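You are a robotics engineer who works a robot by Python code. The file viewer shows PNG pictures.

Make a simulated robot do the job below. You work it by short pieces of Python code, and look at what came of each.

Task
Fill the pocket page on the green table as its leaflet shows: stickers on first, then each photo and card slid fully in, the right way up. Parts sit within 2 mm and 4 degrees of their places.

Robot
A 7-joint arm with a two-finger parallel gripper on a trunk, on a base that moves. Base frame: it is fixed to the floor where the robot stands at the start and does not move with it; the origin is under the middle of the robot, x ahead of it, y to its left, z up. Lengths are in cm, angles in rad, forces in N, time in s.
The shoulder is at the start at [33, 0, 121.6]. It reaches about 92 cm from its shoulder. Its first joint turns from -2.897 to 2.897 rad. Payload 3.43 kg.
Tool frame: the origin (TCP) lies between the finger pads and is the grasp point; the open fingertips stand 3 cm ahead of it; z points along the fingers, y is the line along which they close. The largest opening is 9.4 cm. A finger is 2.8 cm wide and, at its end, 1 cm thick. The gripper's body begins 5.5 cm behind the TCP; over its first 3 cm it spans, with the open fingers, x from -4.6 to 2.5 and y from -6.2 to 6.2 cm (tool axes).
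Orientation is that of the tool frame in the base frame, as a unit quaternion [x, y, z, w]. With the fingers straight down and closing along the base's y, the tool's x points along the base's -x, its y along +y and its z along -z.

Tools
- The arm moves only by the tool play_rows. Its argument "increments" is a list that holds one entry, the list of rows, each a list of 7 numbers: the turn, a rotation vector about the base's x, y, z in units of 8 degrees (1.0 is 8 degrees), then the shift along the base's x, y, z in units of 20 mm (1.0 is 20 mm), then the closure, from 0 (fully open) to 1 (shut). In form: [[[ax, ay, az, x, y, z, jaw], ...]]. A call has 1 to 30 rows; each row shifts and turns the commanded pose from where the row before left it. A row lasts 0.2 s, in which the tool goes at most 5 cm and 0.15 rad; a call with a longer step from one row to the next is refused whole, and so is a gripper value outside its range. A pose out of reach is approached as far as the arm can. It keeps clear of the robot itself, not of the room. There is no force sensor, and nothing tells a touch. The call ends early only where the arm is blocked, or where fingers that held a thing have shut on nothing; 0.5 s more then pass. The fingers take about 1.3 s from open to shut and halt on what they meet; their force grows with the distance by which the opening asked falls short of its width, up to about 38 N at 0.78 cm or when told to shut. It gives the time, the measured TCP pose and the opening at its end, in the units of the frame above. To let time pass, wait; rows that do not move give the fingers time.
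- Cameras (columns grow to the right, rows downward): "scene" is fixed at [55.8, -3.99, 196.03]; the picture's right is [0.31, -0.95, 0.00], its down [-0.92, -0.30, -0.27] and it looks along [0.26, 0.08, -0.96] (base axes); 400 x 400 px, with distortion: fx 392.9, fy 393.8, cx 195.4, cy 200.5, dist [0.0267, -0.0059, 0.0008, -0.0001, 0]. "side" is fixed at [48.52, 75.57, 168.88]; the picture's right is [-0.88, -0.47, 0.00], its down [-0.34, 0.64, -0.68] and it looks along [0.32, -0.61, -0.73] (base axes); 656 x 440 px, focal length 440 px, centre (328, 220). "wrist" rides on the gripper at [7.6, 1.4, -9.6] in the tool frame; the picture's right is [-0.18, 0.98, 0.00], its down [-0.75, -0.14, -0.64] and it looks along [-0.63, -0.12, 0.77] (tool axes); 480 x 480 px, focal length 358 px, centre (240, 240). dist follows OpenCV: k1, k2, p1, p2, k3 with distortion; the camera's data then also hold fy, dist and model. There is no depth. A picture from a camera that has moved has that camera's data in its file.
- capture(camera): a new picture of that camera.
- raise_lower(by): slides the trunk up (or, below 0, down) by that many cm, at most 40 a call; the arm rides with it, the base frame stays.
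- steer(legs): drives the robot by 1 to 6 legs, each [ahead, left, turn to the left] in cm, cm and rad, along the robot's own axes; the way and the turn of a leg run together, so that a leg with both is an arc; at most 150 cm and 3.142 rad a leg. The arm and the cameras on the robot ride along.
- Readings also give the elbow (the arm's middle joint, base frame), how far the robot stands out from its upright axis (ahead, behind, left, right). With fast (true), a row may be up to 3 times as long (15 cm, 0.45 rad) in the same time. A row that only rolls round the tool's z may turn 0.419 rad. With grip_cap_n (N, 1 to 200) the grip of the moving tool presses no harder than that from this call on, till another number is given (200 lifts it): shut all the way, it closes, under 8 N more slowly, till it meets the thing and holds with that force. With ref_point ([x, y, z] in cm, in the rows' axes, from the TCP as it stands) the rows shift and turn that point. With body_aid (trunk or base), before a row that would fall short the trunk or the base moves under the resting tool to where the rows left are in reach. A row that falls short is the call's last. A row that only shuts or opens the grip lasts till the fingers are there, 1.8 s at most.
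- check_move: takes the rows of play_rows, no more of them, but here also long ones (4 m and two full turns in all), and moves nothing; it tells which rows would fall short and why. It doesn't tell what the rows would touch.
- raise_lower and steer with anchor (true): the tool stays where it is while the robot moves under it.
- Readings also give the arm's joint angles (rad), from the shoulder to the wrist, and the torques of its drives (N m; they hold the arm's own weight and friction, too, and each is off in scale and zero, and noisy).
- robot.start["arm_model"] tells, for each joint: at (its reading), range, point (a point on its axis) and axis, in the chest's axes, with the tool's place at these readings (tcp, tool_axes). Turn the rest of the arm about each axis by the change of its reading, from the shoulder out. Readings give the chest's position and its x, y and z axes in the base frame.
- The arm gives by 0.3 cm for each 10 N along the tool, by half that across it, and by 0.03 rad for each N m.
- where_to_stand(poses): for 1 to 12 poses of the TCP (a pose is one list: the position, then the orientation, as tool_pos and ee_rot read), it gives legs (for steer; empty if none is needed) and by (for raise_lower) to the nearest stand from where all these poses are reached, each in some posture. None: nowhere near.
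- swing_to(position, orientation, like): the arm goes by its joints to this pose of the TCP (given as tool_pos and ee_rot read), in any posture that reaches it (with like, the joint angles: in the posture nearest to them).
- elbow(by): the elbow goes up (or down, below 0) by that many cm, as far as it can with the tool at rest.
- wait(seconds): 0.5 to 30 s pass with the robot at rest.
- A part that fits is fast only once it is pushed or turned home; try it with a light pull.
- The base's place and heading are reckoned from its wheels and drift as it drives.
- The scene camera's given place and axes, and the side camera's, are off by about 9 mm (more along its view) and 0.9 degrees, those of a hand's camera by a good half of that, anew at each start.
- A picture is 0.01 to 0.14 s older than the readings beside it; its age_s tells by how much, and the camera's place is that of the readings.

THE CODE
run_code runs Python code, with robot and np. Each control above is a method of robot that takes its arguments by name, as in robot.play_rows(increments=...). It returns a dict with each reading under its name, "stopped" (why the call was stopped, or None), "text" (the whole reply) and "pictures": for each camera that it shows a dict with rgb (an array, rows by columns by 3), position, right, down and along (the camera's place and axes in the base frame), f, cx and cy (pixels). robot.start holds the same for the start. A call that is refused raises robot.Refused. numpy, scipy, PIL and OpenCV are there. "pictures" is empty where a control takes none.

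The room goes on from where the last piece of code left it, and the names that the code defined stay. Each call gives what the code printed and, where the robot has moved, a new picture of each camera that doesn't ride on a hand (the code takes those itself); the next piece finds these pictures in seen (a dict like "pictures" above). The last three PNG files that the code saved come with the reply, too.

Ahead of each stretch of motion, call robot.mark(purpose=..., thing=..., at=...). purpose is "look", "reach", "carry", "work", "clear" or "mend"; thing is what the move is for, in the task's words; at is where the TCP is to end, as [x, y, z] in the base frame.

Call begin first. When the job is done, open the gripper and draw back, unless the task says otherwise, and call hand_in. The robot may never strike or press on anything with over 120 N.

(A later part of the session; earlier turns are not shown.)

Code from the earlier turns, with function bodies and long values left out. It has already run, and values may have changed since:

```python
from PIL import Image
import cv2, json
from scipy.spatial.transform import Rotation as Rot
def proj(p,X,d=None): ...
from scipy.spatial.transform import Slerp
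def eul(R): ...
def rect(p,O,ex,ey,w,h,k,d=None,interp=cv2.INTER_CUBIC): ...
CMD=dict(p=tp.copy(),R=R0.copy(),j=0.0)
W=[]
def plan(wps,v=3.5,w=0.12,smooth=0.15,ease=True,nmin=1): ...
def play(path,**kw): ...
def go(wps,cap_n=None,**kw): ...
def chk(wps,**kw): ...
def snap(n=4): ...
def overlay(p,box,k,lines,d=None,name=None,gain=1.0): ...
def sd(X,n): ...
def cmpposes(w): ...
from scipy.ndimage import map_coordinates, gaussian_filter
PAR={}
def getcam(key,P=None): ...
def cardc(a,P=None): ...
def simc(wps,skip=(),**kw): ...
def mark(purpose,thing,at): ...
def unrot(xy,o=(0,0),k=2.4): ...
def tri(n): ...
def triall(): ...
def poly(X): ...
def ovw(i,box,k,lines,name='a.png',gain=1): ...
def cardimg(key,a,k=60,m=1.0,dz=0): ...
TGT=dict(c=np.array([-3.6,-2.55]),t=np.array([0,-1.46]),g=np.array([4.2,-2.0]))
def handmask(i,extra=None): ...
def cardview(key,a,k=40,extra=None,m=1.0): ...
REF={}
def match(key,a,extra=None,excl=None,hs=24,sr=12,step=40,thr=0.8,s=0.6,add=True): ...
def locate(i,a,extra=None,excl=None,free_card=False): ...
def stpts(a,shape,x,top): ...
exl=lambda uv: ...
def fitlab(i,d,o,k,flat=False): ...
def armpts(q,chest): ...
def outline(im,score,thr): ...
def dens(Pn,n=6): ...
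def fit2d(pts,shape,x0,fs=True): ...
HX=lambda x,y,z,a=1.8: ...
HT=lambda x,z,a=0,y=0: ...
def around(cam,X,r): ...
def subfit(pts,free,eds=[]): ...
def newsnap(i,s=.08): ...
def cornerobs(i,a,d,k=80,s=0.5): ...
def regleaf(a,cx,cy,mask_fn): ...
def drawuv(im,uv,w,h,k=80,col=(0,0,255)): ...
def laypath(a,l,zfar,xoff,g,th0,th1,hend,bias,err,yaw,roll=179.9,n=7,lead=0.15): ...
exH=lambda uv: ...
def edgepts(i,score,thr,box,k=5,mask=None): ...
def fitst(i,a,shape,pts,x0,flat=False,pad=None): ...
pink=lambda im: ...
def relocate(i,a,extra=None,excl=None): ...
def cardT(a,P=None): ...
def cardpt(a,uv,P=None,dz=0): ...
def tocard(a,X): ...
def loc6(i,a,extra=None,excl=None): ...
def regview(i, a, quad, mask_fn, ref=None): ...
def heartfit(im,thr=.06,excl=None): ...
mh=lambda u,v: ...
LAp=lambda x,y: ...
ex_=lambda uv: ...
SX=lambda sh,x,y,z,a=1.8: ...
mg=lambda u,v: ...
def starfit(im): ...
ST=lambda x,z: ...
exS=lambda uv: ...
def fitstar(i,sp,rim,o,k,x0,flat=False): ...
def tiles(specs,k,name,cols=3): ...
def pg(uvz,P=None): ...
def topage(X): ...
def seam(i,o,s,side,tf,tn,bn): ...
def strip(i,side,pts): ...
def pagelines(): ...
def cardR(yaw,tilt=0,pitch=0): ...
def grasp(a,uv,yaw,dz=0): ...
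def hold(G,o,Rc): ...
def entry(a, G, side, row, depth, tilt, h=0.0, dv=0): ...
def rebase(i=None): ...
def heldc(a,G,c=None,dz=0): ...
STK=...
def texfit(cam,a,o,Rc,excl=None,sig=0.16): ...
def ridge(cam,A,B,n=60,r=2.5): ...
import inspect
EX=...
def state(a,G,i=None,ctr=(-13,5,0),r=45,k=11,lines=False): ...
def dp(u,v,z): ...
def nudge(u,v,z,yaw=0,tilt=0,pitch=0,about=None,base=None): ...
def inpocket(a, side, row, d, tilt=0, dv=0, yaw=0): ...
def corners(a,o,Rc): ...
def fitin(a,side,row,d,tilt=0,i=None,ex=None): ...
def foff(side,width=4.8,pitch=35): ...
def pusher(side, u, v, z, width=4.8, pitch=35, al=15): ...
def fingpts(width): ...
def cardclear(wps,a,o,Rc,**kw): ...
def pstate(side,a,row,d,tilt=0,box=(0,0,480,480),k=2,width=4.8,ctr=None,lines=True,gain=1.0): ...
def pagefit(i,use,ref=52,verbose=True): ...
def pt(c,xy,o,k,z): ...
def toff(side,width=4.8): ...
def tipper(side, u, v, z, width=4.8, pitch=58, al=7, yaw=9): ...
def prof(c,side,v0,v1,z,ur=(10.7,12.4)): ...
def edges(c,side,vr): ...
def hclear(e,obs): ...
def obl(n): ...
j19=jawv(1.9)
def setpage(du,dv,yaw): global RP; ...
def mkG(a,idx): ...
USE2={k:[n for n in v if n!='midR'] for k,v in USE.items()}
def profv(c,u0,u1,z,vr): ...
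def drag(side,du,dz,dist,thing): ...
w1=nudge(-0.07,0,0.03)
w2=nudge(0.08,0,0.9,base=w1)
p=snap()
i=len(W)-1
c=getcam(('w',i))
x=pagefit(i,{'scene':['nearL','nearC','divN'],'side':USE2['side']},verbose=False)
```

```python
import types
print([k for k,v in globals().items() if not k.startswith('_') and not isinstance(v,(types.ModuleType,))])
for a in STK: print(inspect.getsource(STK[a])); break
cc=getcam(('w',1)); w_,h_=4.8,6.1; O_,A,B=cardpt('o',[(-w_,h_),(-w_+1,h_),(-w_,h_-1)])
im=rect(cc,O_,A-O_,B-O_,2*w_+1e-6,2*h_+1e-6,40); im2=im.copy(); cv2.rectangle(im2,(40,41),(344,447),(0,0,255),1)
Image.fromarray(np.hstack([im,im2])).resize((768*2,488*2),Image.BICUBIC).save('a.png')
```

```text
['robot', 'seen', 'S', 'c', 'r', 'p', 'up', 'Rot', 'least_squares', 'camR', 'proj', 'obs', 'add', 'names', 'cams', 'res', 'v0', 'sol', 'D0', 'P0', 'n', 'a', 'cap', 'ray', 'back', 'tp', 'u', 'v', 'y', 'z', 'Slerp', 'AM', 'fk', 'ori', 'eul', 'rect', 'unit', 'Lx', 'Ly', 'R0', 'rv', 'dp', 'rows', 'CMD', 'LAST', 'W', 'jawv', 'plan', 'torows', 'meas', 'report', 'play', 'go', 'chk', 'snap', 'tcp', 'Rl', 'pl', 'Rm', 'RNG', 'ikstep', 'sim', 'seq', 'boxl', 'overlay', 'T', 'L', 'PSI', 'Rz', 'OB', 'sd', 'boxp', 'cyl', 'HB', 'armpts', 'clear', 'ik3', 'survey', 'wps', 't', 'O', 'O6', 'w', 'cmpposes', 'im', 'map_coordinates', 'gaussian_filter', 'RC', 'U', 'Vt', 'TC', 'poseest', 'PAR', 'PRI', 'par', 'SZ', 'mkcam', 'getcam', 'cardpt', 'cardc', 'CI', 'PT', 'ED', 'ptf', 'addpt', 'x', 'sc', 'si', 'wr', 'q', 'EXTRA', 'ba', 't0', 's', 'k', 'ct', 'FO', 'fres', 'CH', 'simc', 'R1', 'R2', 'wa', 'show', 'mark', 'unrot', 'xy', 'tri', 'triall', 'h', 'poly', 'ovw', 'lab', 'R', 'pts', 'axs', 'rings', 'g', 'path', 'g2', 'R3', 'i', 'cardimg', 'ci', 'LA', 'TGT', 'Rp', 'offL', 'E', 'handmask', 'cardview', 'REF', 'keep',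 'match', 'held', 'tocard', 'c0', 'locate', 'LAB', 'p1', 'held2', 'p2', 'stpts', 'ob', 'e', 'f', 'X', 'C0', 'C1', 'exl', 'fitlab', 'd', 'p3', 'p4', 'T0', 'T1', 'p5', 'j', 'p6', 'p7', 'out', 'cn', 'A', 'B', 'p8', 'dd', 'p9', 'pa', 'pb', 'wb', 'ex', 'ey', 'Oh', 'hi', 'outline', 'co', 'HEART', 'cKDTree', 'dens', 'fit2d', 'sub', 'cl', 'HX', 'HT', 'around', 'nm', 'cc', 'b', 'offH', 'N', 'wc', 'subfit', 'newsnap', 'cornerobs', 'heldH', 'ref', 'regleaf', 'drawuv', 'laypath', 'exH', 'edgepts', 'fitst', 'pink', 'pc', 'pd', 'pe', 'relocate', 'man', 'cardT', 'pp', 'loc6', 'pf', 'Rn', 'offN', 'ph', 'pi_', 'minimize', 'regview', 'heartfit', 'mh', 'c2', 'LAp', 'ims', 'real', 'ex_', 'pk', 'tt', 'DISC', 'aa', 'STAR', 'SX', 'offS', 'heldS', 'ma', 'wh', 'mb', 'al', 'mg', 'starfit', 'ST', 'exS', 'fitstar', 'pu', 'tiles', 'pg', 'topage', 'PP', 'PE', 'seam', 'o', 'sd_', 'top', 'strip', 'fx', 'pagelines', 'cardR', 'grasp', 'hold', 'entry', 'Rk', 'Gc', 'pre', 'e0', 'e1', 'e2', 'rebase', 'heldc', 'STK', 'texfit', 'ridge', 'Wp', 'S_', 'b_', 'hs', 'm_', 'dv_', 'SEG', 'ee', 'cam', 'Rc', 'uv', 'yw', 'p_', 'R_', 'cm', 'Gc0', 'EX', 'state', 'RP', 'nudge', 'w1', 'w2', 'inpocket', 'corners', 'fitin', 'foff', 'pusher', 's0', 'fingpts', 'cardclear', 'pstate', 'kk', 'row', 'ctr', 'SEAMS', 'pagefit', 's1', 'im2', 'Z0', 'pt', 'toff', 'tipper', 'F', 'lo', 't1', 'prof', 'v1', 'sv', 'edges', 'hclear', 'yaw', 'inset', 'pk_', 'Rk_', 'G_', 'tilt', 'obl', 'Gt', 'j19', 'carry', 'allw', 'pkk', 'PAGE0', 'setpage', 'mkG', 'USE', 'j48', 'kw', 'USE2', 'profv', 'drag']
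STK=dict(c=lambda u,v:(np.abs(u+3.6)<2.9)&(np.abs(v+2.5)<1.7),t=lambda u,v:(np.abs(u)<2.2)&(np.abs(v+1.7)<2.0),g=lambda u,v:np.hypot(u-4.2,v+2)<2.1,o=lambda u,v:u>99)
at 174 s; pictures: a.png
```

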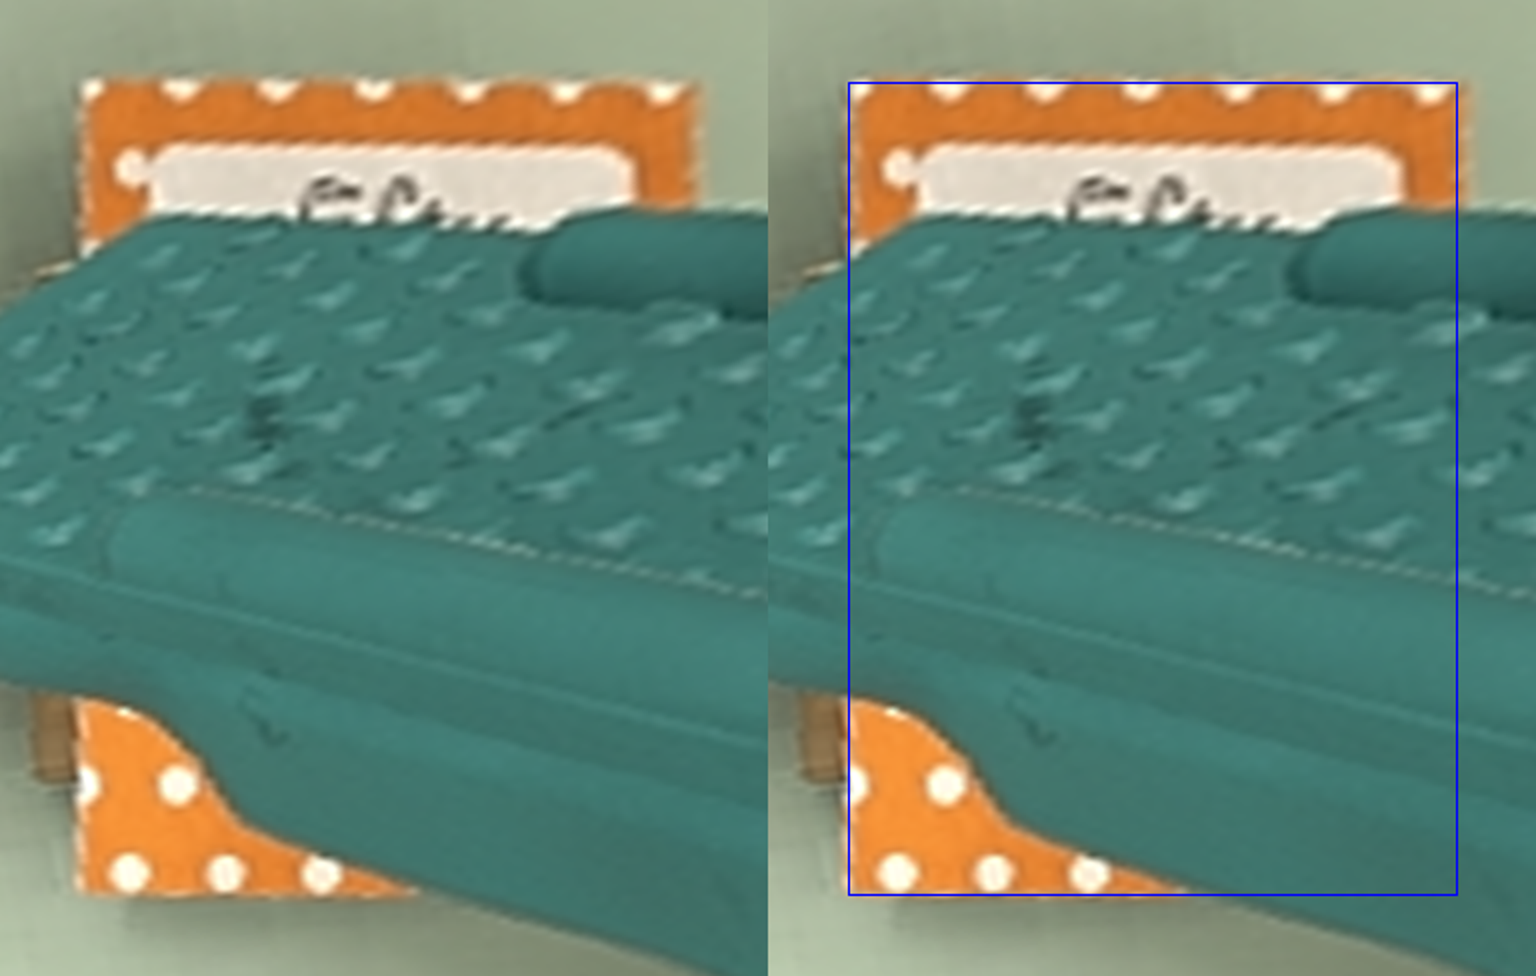

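```python
print(HT, TGT, ST); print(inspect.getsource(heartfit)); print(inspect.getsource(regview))
cc=getcam(('w',0)); im=rect(cc,O_,A-O_,B-O_,2*w_+1e-6,2*h_+1e-6,40); im2=im.copy(); cv2.rectangle(im2,(40,41),(344,447),(0,0,255),1)
Image.fromarray(np.hstack([im,im2])).resize((768*2,488*2),Image.BICUBIC).save('a.png')
REF['o']=(im,np.ones(im.shape[:2],np.uint8),(w_,h_))
for k in (52,58,67):
  for kk in ('side','scene'): print(k,kk,texfit(getcam((kk,k)),'o',*cardT('o'),sig=0.12)[2:])
```

```text
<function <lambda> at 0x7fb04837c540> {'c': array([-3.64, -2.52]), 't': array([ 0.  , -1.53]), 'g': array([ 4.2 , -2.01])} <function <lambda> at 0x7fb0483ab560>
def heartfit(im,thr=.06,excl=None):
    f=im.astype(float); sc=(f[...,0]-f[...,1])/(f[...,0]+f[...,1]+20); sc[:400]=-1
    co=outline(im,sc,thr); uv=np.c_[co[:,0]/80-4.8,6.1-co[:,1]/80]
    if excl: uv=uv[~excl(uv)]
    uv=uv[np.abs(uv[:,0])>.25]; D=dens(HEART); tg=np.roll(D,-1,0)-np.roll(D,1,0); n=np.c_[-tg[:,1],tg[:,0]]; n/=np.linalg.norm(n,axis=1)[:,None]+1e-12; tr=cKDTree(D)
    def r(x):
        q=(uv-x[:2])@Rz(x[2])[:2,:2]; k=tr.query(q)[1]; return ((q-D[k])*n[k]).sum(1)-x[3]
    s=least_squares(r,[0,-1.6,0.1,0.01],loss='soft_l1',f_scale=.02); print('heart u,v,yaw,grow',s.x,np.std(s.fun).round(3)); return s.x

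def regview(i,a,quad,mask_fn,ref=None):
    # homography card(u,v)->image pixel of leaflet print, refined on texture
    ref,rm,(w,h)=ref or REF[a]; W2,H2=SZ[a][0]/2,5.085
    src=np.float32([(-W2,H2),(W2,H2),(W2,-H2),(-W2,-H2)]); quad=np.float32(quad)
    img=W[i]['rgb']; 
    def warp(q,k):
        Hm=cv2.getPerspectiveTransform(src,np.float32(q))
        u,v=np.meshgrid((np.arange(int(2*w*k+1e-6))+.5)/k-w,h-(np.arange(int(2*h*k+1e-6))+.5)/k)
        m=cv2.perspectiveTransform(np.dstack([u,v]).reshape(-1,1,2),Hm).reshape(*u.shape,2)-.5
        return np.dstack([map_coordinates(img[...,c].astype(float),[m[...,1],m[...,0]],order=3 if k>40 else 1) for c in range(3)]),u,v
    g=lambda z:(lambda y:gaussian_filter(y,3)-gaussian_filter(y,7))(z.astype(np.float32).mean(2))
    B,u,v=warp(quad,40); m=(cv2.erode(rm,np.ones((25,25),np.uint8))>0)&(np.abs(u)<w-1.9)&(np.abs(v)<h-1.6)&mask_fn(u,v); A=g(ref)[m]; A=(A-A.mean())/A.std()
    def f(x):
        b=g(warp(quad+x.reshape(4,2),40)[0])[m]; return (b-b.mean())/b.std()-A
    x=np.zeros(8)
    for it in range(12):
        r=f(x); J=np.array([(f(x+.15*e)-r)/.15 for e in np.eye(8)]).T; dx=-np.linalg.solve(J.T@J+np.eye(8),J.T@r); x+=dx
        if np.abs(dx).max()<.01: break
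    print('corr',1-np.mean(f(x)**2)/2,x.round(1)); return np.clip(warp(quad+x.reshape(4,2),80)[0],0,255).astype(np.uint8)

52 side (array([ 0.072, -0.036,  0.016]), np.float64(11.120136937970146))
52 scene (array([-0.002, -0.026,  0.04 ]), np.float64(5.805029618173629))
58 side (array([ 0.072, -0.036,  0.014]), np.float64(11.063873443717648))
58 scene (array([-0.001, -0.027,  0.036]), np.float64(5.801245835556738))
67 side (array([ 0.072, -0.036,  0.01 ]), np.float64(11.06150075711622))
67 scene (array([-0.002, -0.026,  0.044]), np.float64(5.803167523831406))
at 174 s; pictures: a.png
```

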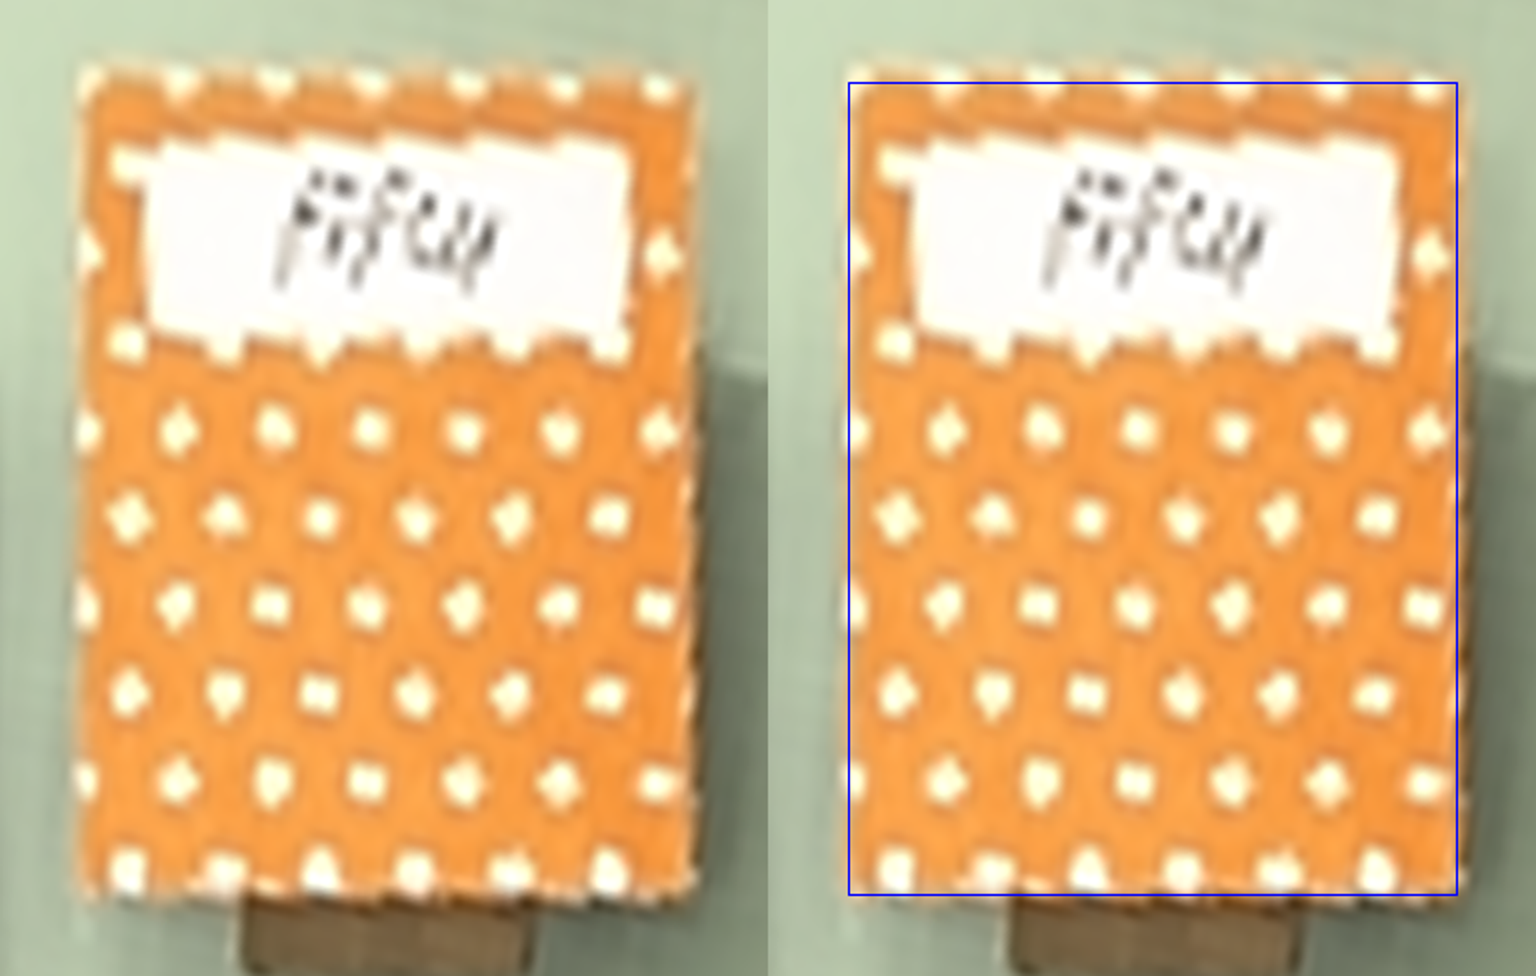

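```python
REF['o']=(cv2.warpAffine(im,np.float32([[1,0,-0.8],[0,1,2.4]]),im.shape[1::-1],flags=cv2.INTER_CUBIC,borderMode=cv2.BORDER_REPLICATE),np.ones(im.shape[:2],np.uint8),(w_,h_))
xs=np.mean([texfit(getcam((kk,67)),'o',*cardT('o'))[2] for kk in ('side','scene')],0); print(xs)
PAR['card_o']=PAR['card_o']+[xs[1],-xs[0],xs[2]]
for yaw in (-20,-10,-3):
    pk,Rk,Go=grasp('o',(-3.805+1.0,-5.085+1.3),yaw,0.03); pre=pk-2.8*Rk[:,2]
    Rm=Slerp([0,1],Rot.from_matrix([CMD['R'],Rk]))
    wps=[nudge(2.5,-1.5,2.4),(pre+[-0.3,4.5,5.0],Rm(0.88).as_matrix(),j19),(pre,Rk,j19)]
    e0=entry('o',Go,-1,-1,-1.3,2.5,0.9)
    carry=[(pk+[0,0.3,7.5],Rk,1),((e0[0][0],30,91.3),e0[1],1),(*e0,1)]
    allw=wps+[(pk,Rk,j19)]+carry+[(*entry('o',Go,-1,-1,4.5,1,0),1)]
    print(yaw); simc(wps+[(pk,Rk,j19)]); simc(allw,skip=('orange',)); print(chk(allw))
```

```text
[ 0.057  0.031 -0.005]
-20
rows 14 qend [ 1.68  1.02 -2.29  1.56 -1.35 -0.84  0.86] margin 0.2 [(3.3, ('box', 'table')), (3.4, ('body', 'table')), (4.5, ('body', 'page')), (5.8, ('box', 'page')), (6.9, ('body', 'cake'))]
rows 35 qend [ 0.08  0.34 -1.32  1.42 -1.24 -1.52  0.08] margin 0.2 [(3.5, ('body', 'table')), (4.2, ('body', 'garden')), (4.3, ('box', 'garden')), (4.6, ('body', 'page')), (5.1, ('box', 'table'))]
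every row is in reach
-10
rows 14 qend [ 1.83  0.92 -2.08  1.51 -1.91 -0.46  1.25] margin 0.28 [(4.2, ('body', 'table')), (4.4, ('box', 'table')), (4.5, ('body', 'page')), (5.8, ('box', 'page')), (7.0, ('body', 'orange'))]
rows 35 qend [ 4.28  0.8  -4.21  1.87 -3.77 -0.13  1.53] margin -1.69 [(4.0, ('body', 'table')), (4.6, ('body', 'page')), (5.0, ('body', 'garden')), (5.4, ('box', 'garden')), (5.9, ('box', 'page'))]
every row is in reach
-3
rows 14 qend [ 2.21  0.26 -1.75  1.47 -1.04  0.49 -0.3 ] margin 0.32 [(4.5, ('body', 'page')), (4.6, ('body', 'table')), (5.1, ('box', 'table')), (5.8, ('box', 'page')), (7.1, ('body', 'orange'))]
rows 35 qend [ 1.86  0.01 -2.67  1.59 -1.55 -0.83 -0.  ] margin -0.12 [(4.2, ('body', 'table')), (4.6, ('body', 'page')), (5.4, ('body', 'garden')), (5.9, ('box', 'page')), (6.0, ('box', 'garden'))]
every row is in reach
at 174 s; pictures: scene, side
```

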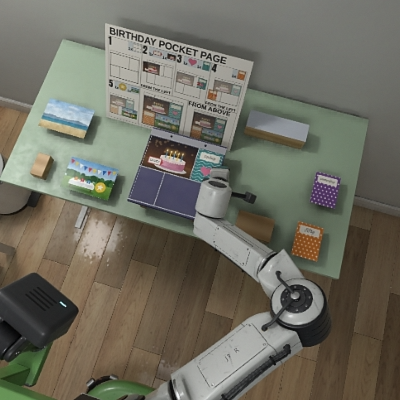

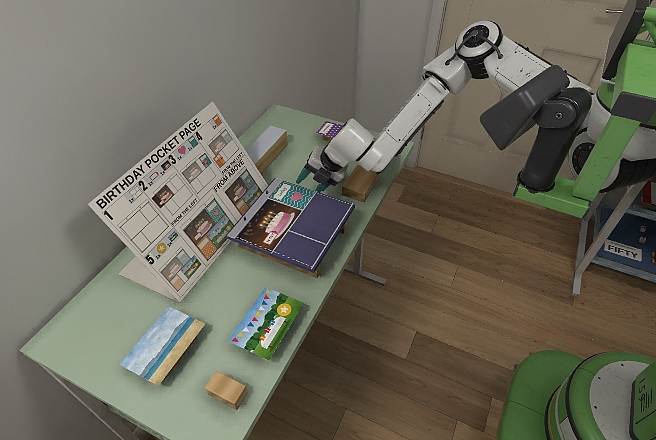

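```python
pk,Rk,Go=grasp('o',(-3.805+1.0,-5.085+1.3),-20,0.03); pre=pk-2.8*Rk[:,2]
Rm=Slerp([0,1],Rot.from_matrix([CMD['R'],Rk]))
rebase()
wps=[nudge(2.5,-1.5,2.6),(pre+[-0.3,4.5,5.2],Rm(0.88).as_matrix(),j19),(pre,Rk,j19)]
print([min(round(float(sd(p_+fingpts(9.4*(1-j))@R_.T,n).min()),1) for p_,R_,j in plan(wps,v=2.8)) for n in ('page','cake','orange','table')])
mark('reach','orange card',pk)
go(wps,v=2.8,w=0.1)
p=snap(); cmpposes(p); i=len(W)-1; c=getcam(('w',i)); print(c['tp']-pre,eul(c['tR']))
ovw(i,(0,0,480,480),2,[(poly(cardc('o')),(255,0,0))],'a.png'); ovw(i,(280,150,480,290),6,[],'b.png')
cm=getcam(('scene',i)); overlay(cm,around(cm,pk[None]+[3,0,0],45),10,[],name='c.png',gain=1.2)
```

```text
[0.9, 2.8, 1.2, 1.5]
t 177.4 stop None pos [ 76.29 -25.78  83.43] err [-0.048  0.098 -0.166] eul [-17.54   -0.196 179.856] rerr [-0.196 -0.143  0.303] w 2.07
   q [1.719, 1.049, -2.37, 1.625, -1.353, -0.901, 0.86] tau [-0.24, 13.53, 6.9, 3.58, -0.12, -0.86, 0.07] elbow [30.97, -30.83, 100.78] chest [33.1, 0.03, 121.59]
snap 82
read [-0.048  0.098 -0.166] cam [-0.157  0.156 -0.202] fk [ 0.046  0.095 -0.03 ] | rot read [-0.196 -0.143  0.303] fk [-0.282 -0.175  0.212]
[-0.061  0.124 -0.124] [-17.617  -0.231 179.869]
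at 177 s; pictures: scene, side, a.png, b.png, c.png
```

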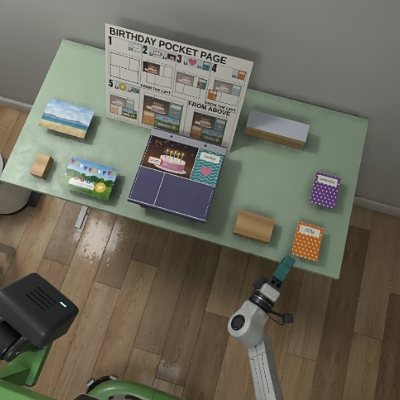

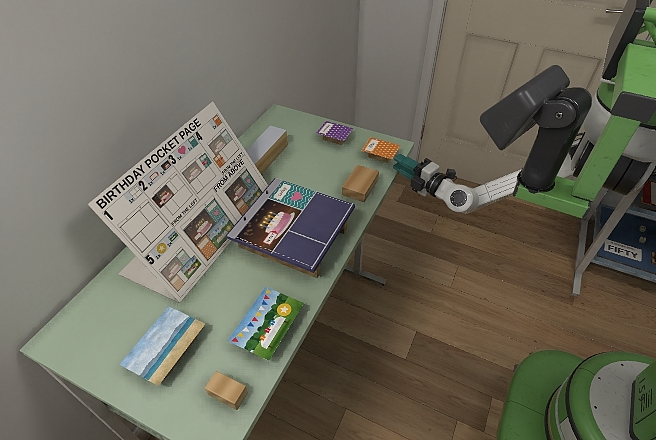

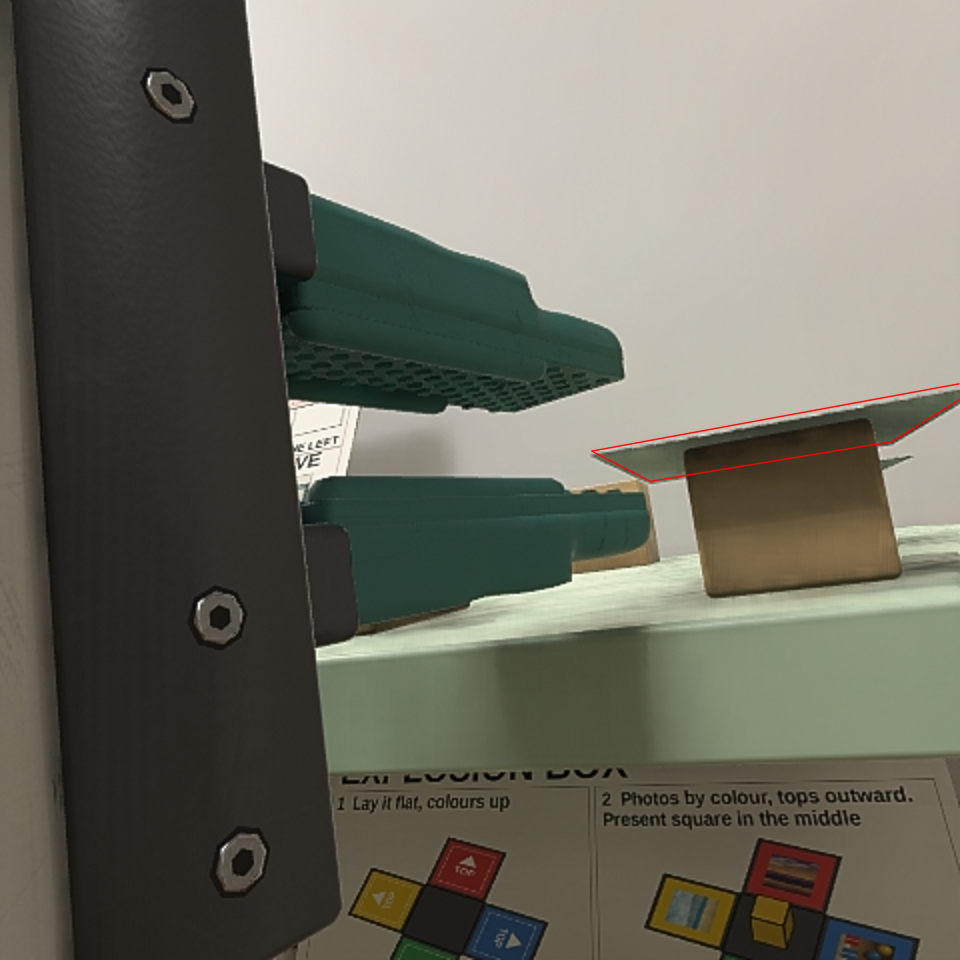

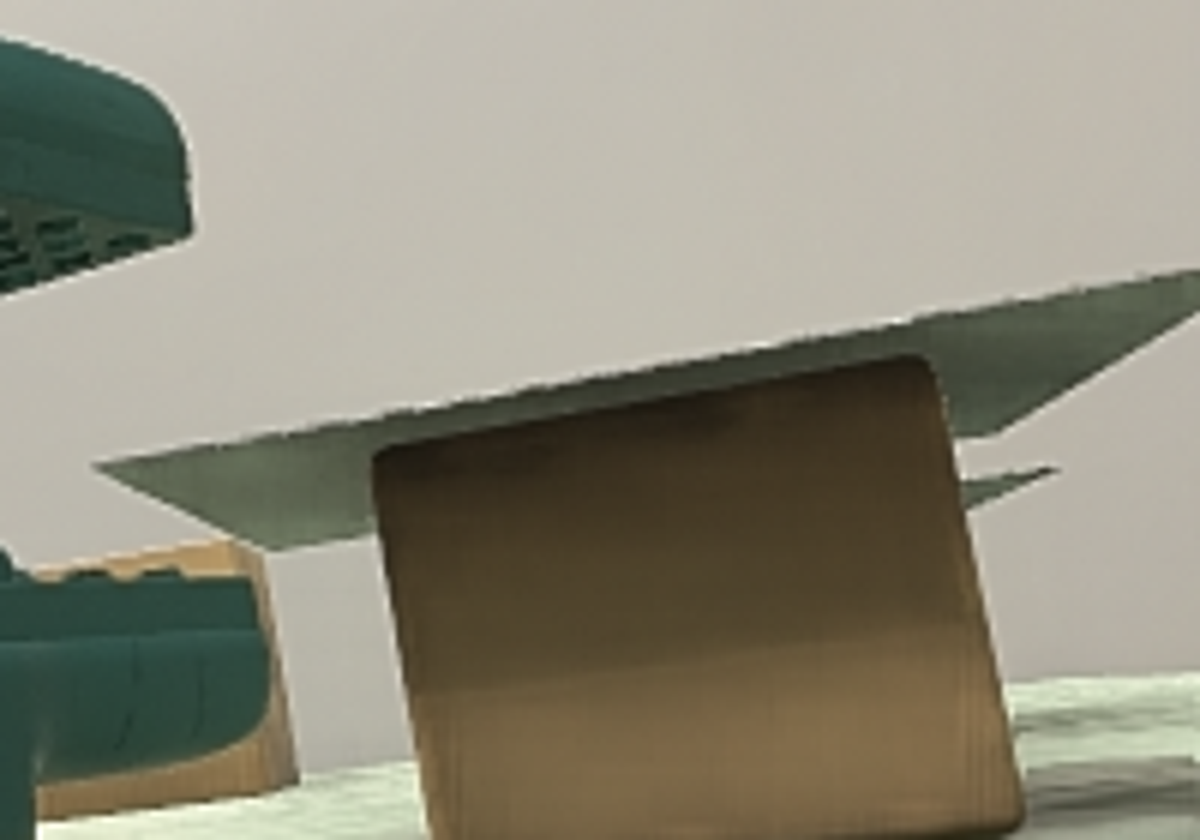

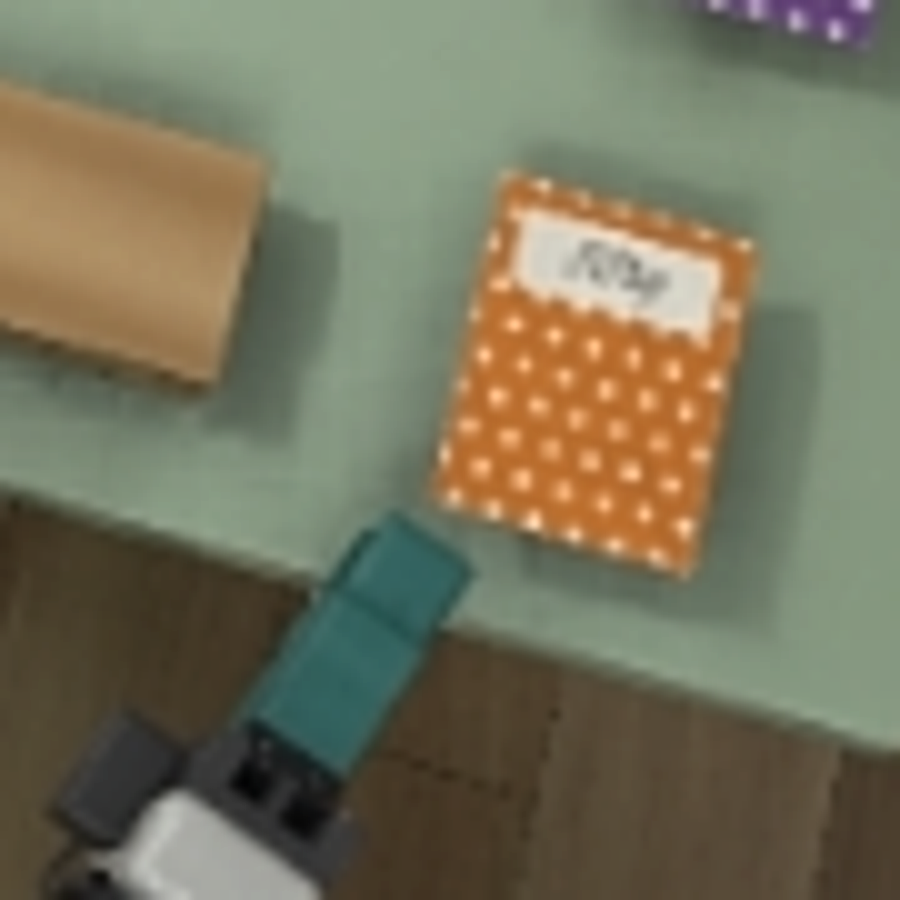

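```python
x=pagefit(82,{'scene':['nearL','nearC','nearR','divN'],'side':USE2['side']},verbose=False); setpage(x[0],x[1],x[3]); fitin('t',1,1,7.9,0); fitin('c',-1,1,15.54,0)
rebase(); pkk=pk+[0,0,-0.04]
go([(pkk,Rk,j19)],v=0.9)
p=snap(); i=len(W)-1; c=getcam(('w',i)); print(c['tp']-pk,eul(c['tR']))
ovw(i,(220,150,480,290),5,[(poly(cardc('o')),(255,0,0))],'a.png')
play([(CMD['p'],CMD['R'],1.0)])
p=snap(); i=len(W)-1; c=getcam(('w',i))
for kk in ('side','scene'): print(kk,texfit(getcam((kk,i)),'o',*cardT('o'),lambda u,v:(u<1)&(v<-1.5))[2:])
Go=mkG('o',[i-1,i]); ovw(i,(220,150,480,290),5,[(poly(heldc('o',Go,c)),(255,0,0))],'b.png')
e0=entry('o',Go,-1,-1,-1.2,2.5,0.7)
carry=[(pk+[0,0.3,7.5],Rk,1),((e0[0][0],30.5,91.0),e0[1],1),(*e0,1)]
print([round(float(topage(p_+heldc('o',Go)@R_.T)[:,2].min()),1) for p_,R_,j in plan(carry,v=3.2)]); simc(carry,skip=('orange',))
print([round(float(sd(p_+np.vstack([fingpts(0),heldc('o',Go)])@R_.T,'page').min()),1) for p_,R_,j in plan(carry,v=3.2)]); print(chk(carry))
```

```text
page du dv dz yaw slope_u slope_v [-0.037  0.014 -0.004  0.01  -0.025 -0.063] res 0.00944986687566584
side depth 7.846 dv 0.009 yaw 0.89 rms 22.5
scene depth 7.824 dv 0.021 yaw 1.09 rms 7.8
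side depth 15.497 dv -0.101 yaw 0.07 rms 14.3
scene depth 15.543 dv -0.079 yaw 0.19 rms 7.9
t 178.9 stop None pos [ 78.97 -26.69  83.55] err [-0.033  0.046 -0.006] eul [ -18.302    0.168 -179.679] rerr [ 0.357  0.06  -0.459] w 2.07
   q [1.658, 1.035, -2.311, 1.566, -1.314, -0.873, 0.864] tau [-0.31, 14.1, 7.41, 3.8, 0.02, -0.92, 0.08] elbow [33.0, -30.65, 100.43] chest [33.11, 0.03, 121.59]
snap 83
[-0.047  0.076 -0.033] [ -18.256    0.157 -179.736]
t 184.1 stop None pos [ 79.07 -26.81  83.67] err [ 0.067 -0.074  0.114] eul [ -18.302    0.168 -179.679] rerr [ 0.357  0.06  -0.459] w 0.0
   q [1.658, 1.035, -2.309, 1.566, -1.312, -0.871, 0.864] tau [-0.33, 13.65, 7.72, 3.48, -0.13, -0.97, 0.03] elbow [33.0, -30.65, 100.43] chest [33.11, 0.03, 121.59]
snap 84
side (array([ 0.073,  0.016, -0.078]), np.float64(11.747005249536505))
scene (array([-0.043,  0.021, -0.073]), np.float64(6.51731311780955))
[ 1.289 -0.025  7.549] -20.433024000897795
[-2.9, -0.4, 1.7, 3.1, 3.5, 3.5, 3.5, 3.5, 3.4, 3.4, 3.4, 3.4, 3.4, 3.3, 3.3, 3.3, 3.3, 3.2, 3.2, 3.2, 3.1, 2.6, 1.6, 0.8]
rows 22 qend [-0.19  0.48 -1.25  1.29 -1.09 -1.67  0.15] margin 0.24 [(3.4, ('body', 'table')), (3.8, ('box', 'table')), (4.2, ('body', 'garden')), (4.8, ('box', 'garden')), (5.4, ('box', 'page'))]
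[24.2, 24.1, 23.2, 21.5, 19.2, 16.3, 13.5, 10.6, 7.8, 5.1, 2.6, 2.0, 2.0, 1.9, 1.9, 1.8, 1.8, 1.8, 1.7, 1.9, 2.2, 2.3, 1.5, 1.3]
every row is in reach
at 184 s; pictures: scene, side, a.png, b.png
```

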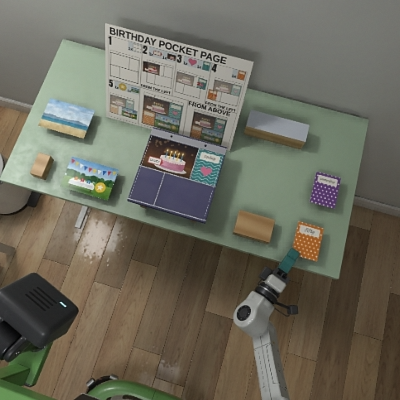

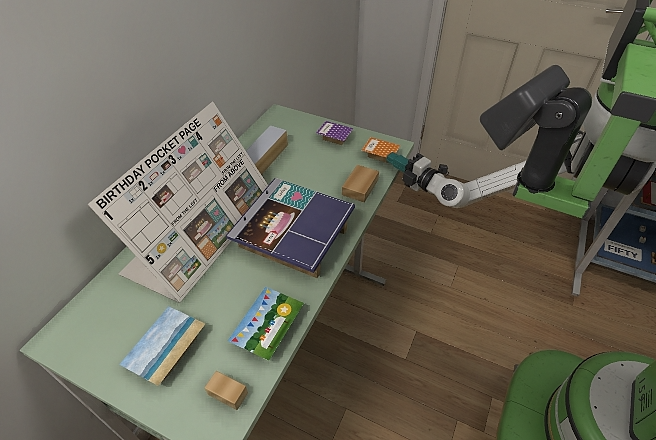

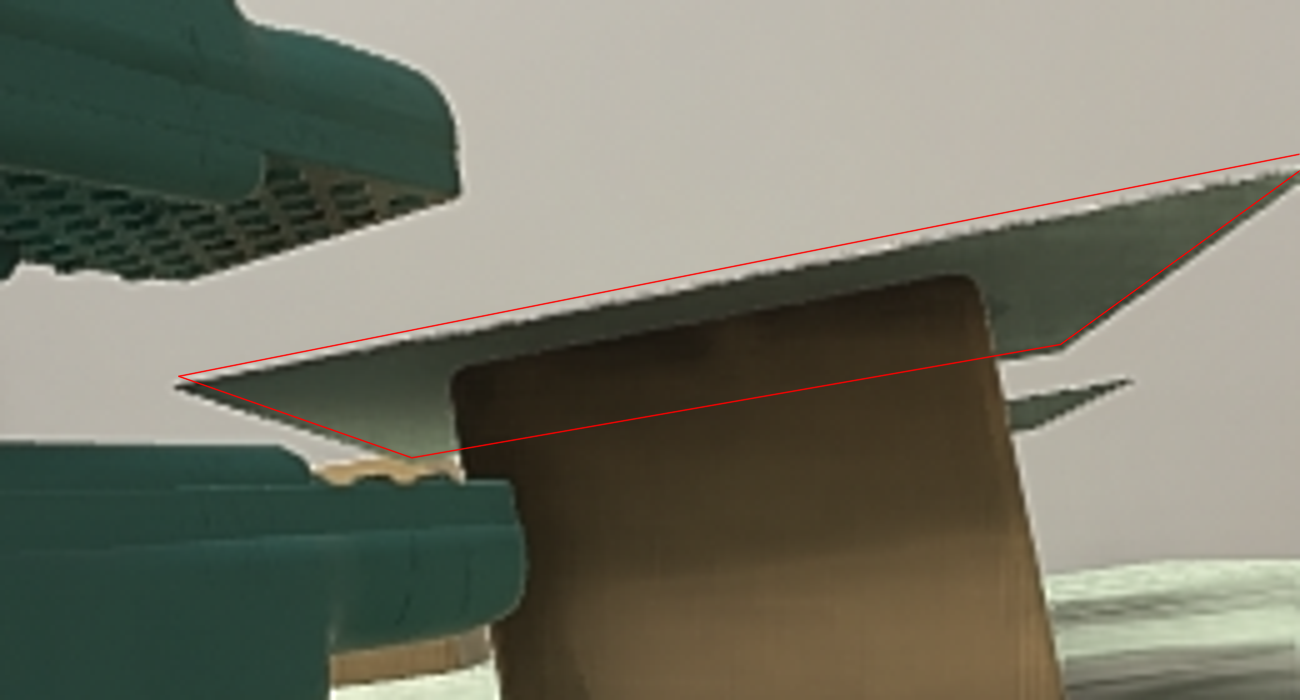

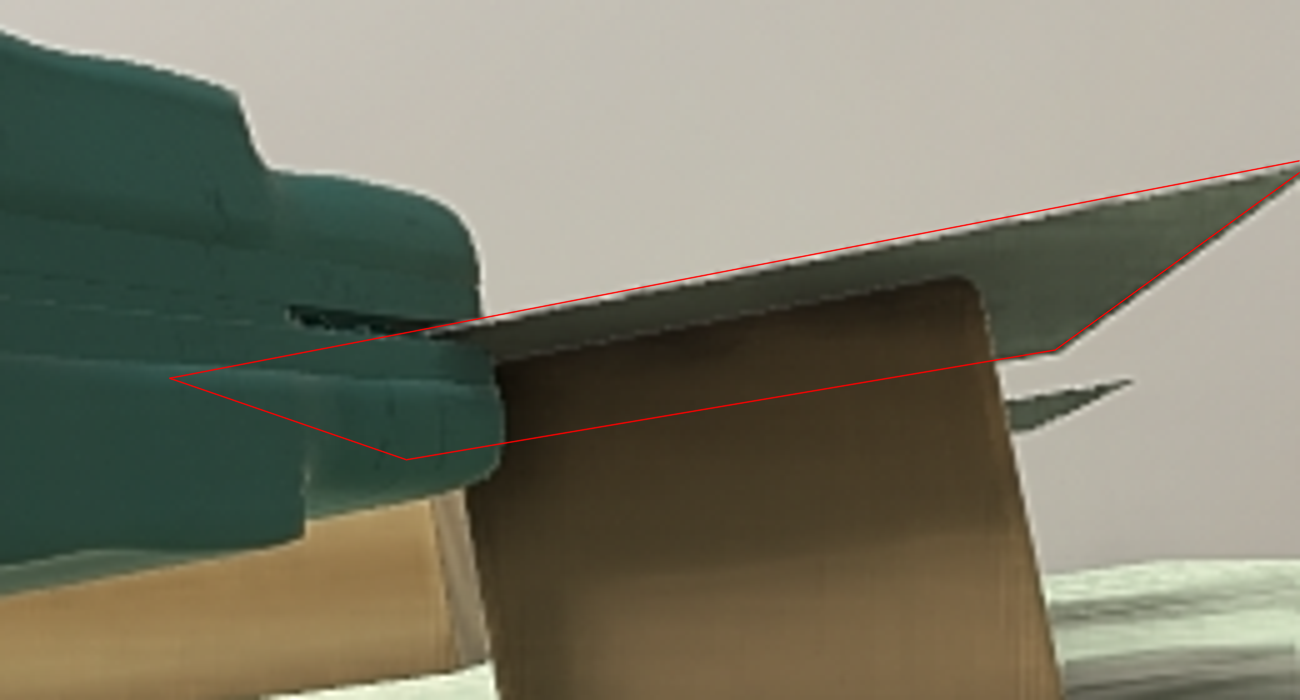

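```python
ea=entry('o',Go,-1,-1,-1.9,2.5,0.7); e0=entry('o',Go,-1,-1,-0.55,2.5,0.2)
carry=[(pk+[0,0.3,7.5],Rk,1),((e0[0][0],30.5,91.0),e0[1],1),(*ea,1)]
path=plan(carry,v=3.2); sv=dict(CMD); CMD.update(p=ea[0],R=ea[1]); path+=plan([(*e0,1)],v=0.45,ease=False); CMD.update(sv); print(len(path))
mark('carry','orange card',entry('o',Go,-1,-1,4.5,1,0)[0])
play(path)
p=snap(); cmpposes(p); EX['o']=lambda u,v:(u<0.5)&(v<-2); state('o',Go,ctr=(-13,-5,0),r=35,k=14)
i=len(W)-1; c=getcam(('w',i)); ovw(i,(0,0,480,480),2,[],'a.png')
```

```text
28
t 190.1 stop None pos [78.96 31.36 88.15] err [ 0.162 -0.178  0.045] eul [ -18.509    1.142 -177.98 ] rerr [-0.221  0.358  0.032] w 0.0
   q [-0.148, 0.471, -1.278, 1.302, -1.087, -1.662, 0.147] tau [-0.27, 12.87, 3.16, 6.27, -1.27, -0.2, 0.13] elbow [50.05, 6.09, 89.14] chest [33.11, 0.05, 121.57]
snap 85
read [ 0.162 -0.178  0.045] cam [-0.059 -0.21  -0.1  ] fk [ 0.124 -0.187 -0.048] | rot read [-0.221  0.358  0.032] fk [-0.267  0.441 -0.14 ]
tool [78.868 31.352 88.073] [ -18.614    1.182 -178.05 ]
pred ctr [-15.983  -5.245   0.352] 
 [[-19.779  -0.154   0.462]
 [-12.175  -0.166   0.165]
 [-12.188 -10.336   0.241]
 [-19.792 -10.324   0.538]]
side d [-0.059  0.014 -0.03 ] rms 17.0 ctr [-16.042  -5.231   0.354]
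scene d [-0.073  0.019 -0.094] rms 6.7 ctr [-16.056  -5.226   0.354]
at 190 s; pictures: scene, side, b.png, c.png, a.png
```

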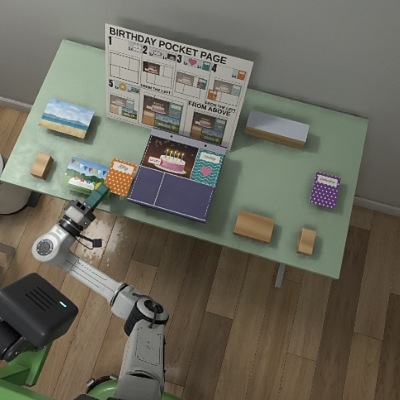

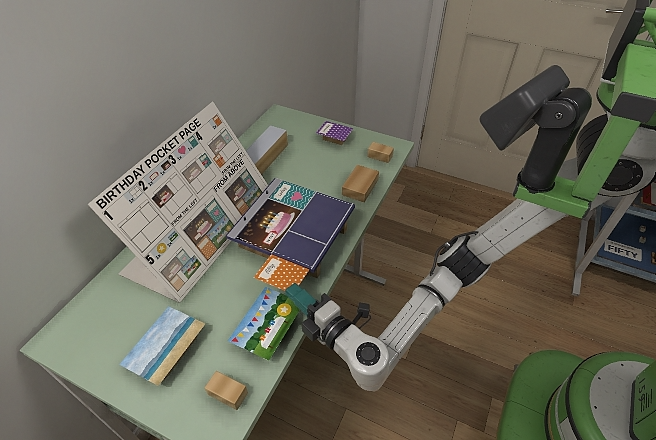

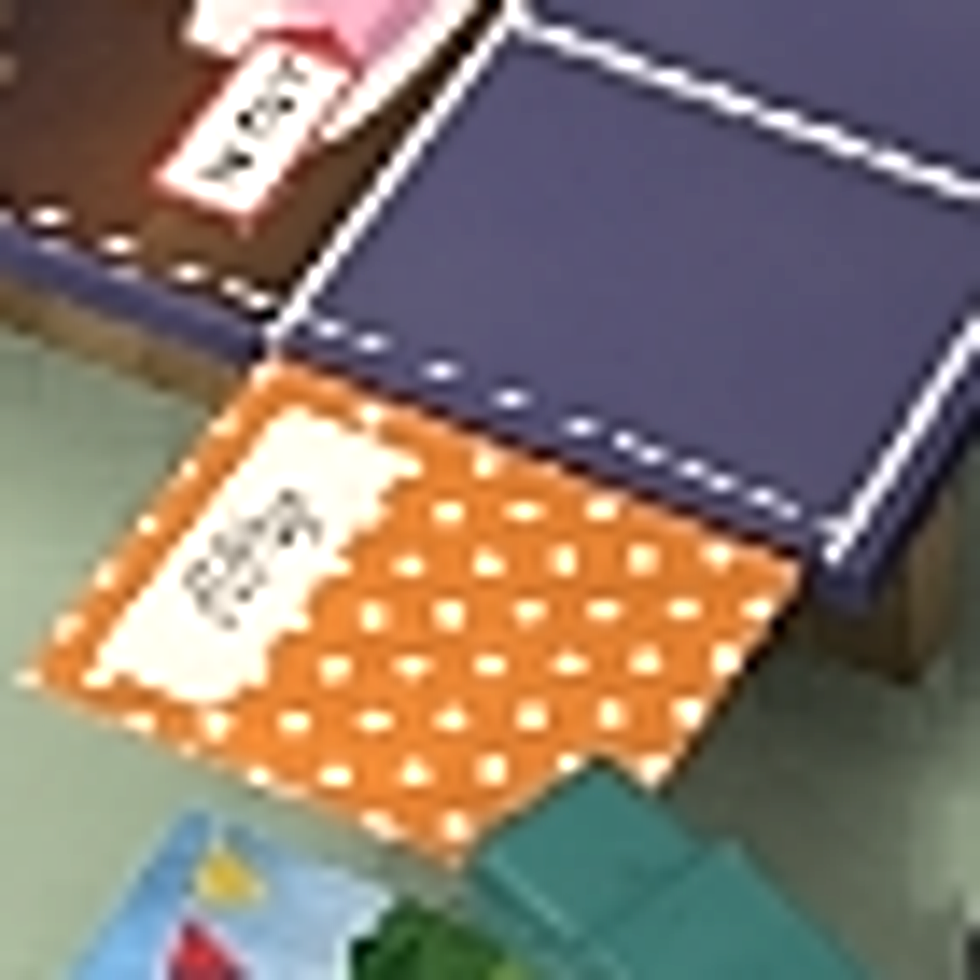

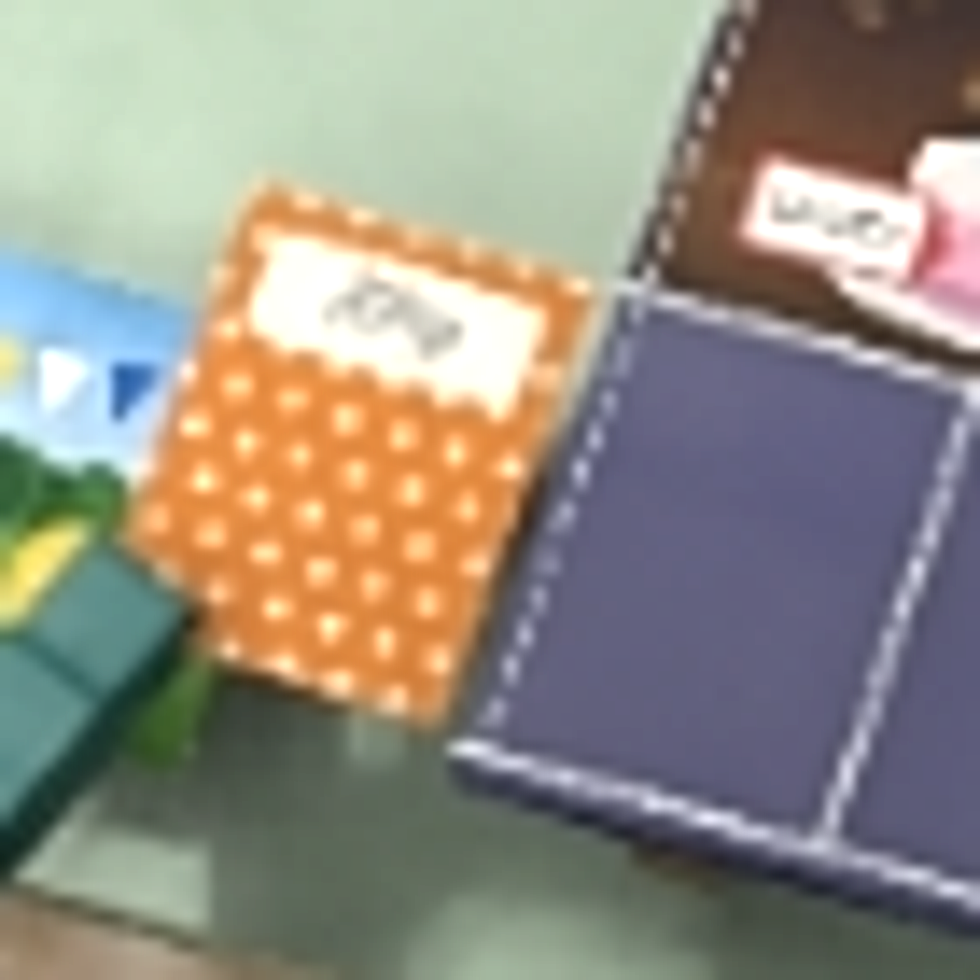

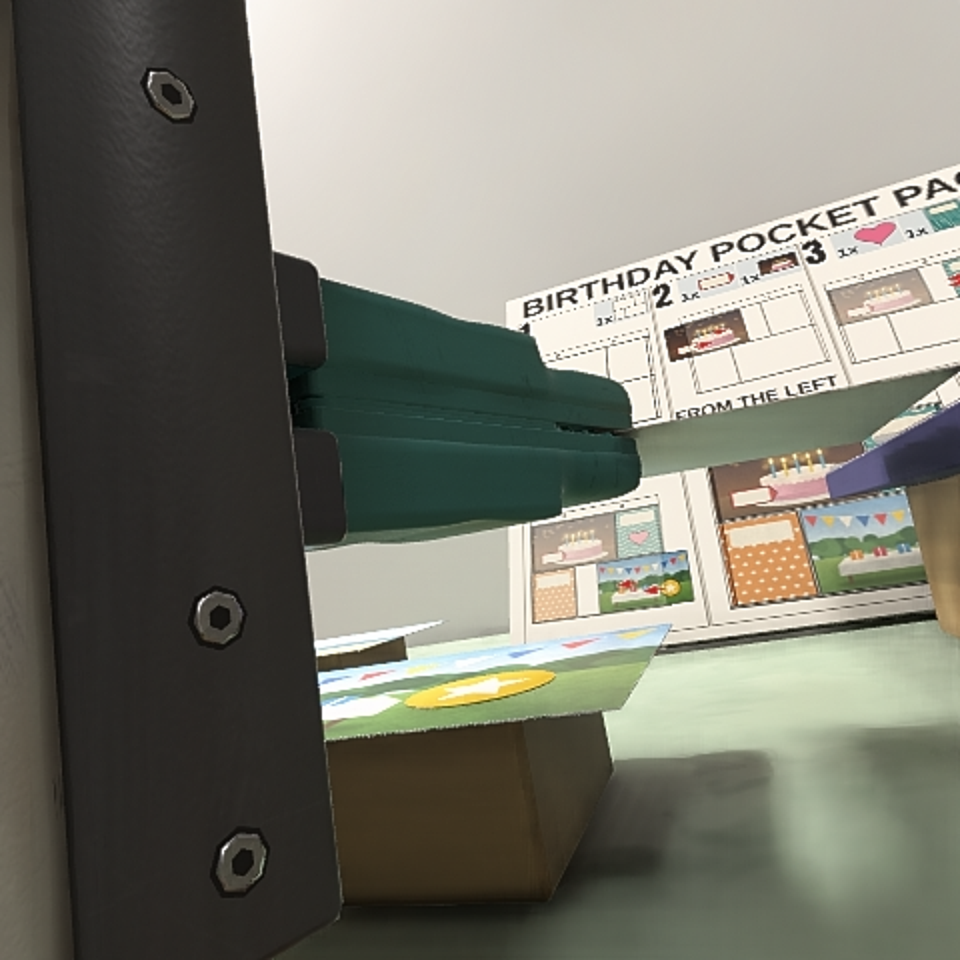

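```python
w1=nudge(0.25,-0.07,0.0,pitch=-0.35,about=pg((-12.2,-5.3,0.2))[0]); w2=nudge(0.45,0,-0.05,base=w1)
go([w1,w2],v=0.2,smooth=0.05)
p=snap(); cmpposes(p); USE3={'scene':['nearC','nearR','divN'],'side':['nearC','nearR','divN']}; x=pagefit(len(W)-1,USE3,verbose=False); state('o',Go,ctr=(-13,-5,0),r=35,k=14)
i=len(W)-1; c=getcam(('w',i)); ovw(i,(380,160,480,260),10,[],'a.png')
```

```text
t 191.6 stop None pos [78.79 30.58 88.07] err [ 0.041 -0.256  0.055] eul [ -18.626    0.747 -177.569] rerr [ 0.033  0.203 -0.092] w 0.0
   q [-0.119, 0.456, -1.288, 1.316, -1.11, -1.649, 0.148] tau [-0.13, 12.57, 3.39, 6.44, -1.33, -0.05, 0.04] elbow [49.68, 5.6, 88.82] chest [33.11, 0.05, 121.57]
snap 86
read [ 0.041 -0.256  0.055] cam [-0.105 -0.19  -0.069] fk [ 0.131 -0.102  0.01 ] | rot read [ 0.033  0.203 -0.092] fk [-0.15   0.257 -0.063]
page du dv dz yaw slope_u slope_v [-0.01   0.022 -0.03   0.06  -0.037 -0.127] res 0.006669265131704618
tool [78.763 30.666 88.015] [ -18.642    0.766 -177.686]
pred ctr [-15.297  -5.373   0.34 ] 
 [[-19.089  -0.281   0.51 ]
 [-11.486  -0.295   0.187]
 [-11.505 -10.465   0.171]
 [-19.108 -10.451   0.494]]
side d [-0.11   0.012  0.059] rms 17.4 ctr [-15.407  -5.361   0.345]
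scene d [-0.011  0.034 -0.078] rms 6.9 ctr [-15.308  -5.339   0.341]
at 192 s; pictures: scene, side, b.png, c.png, a.png
```

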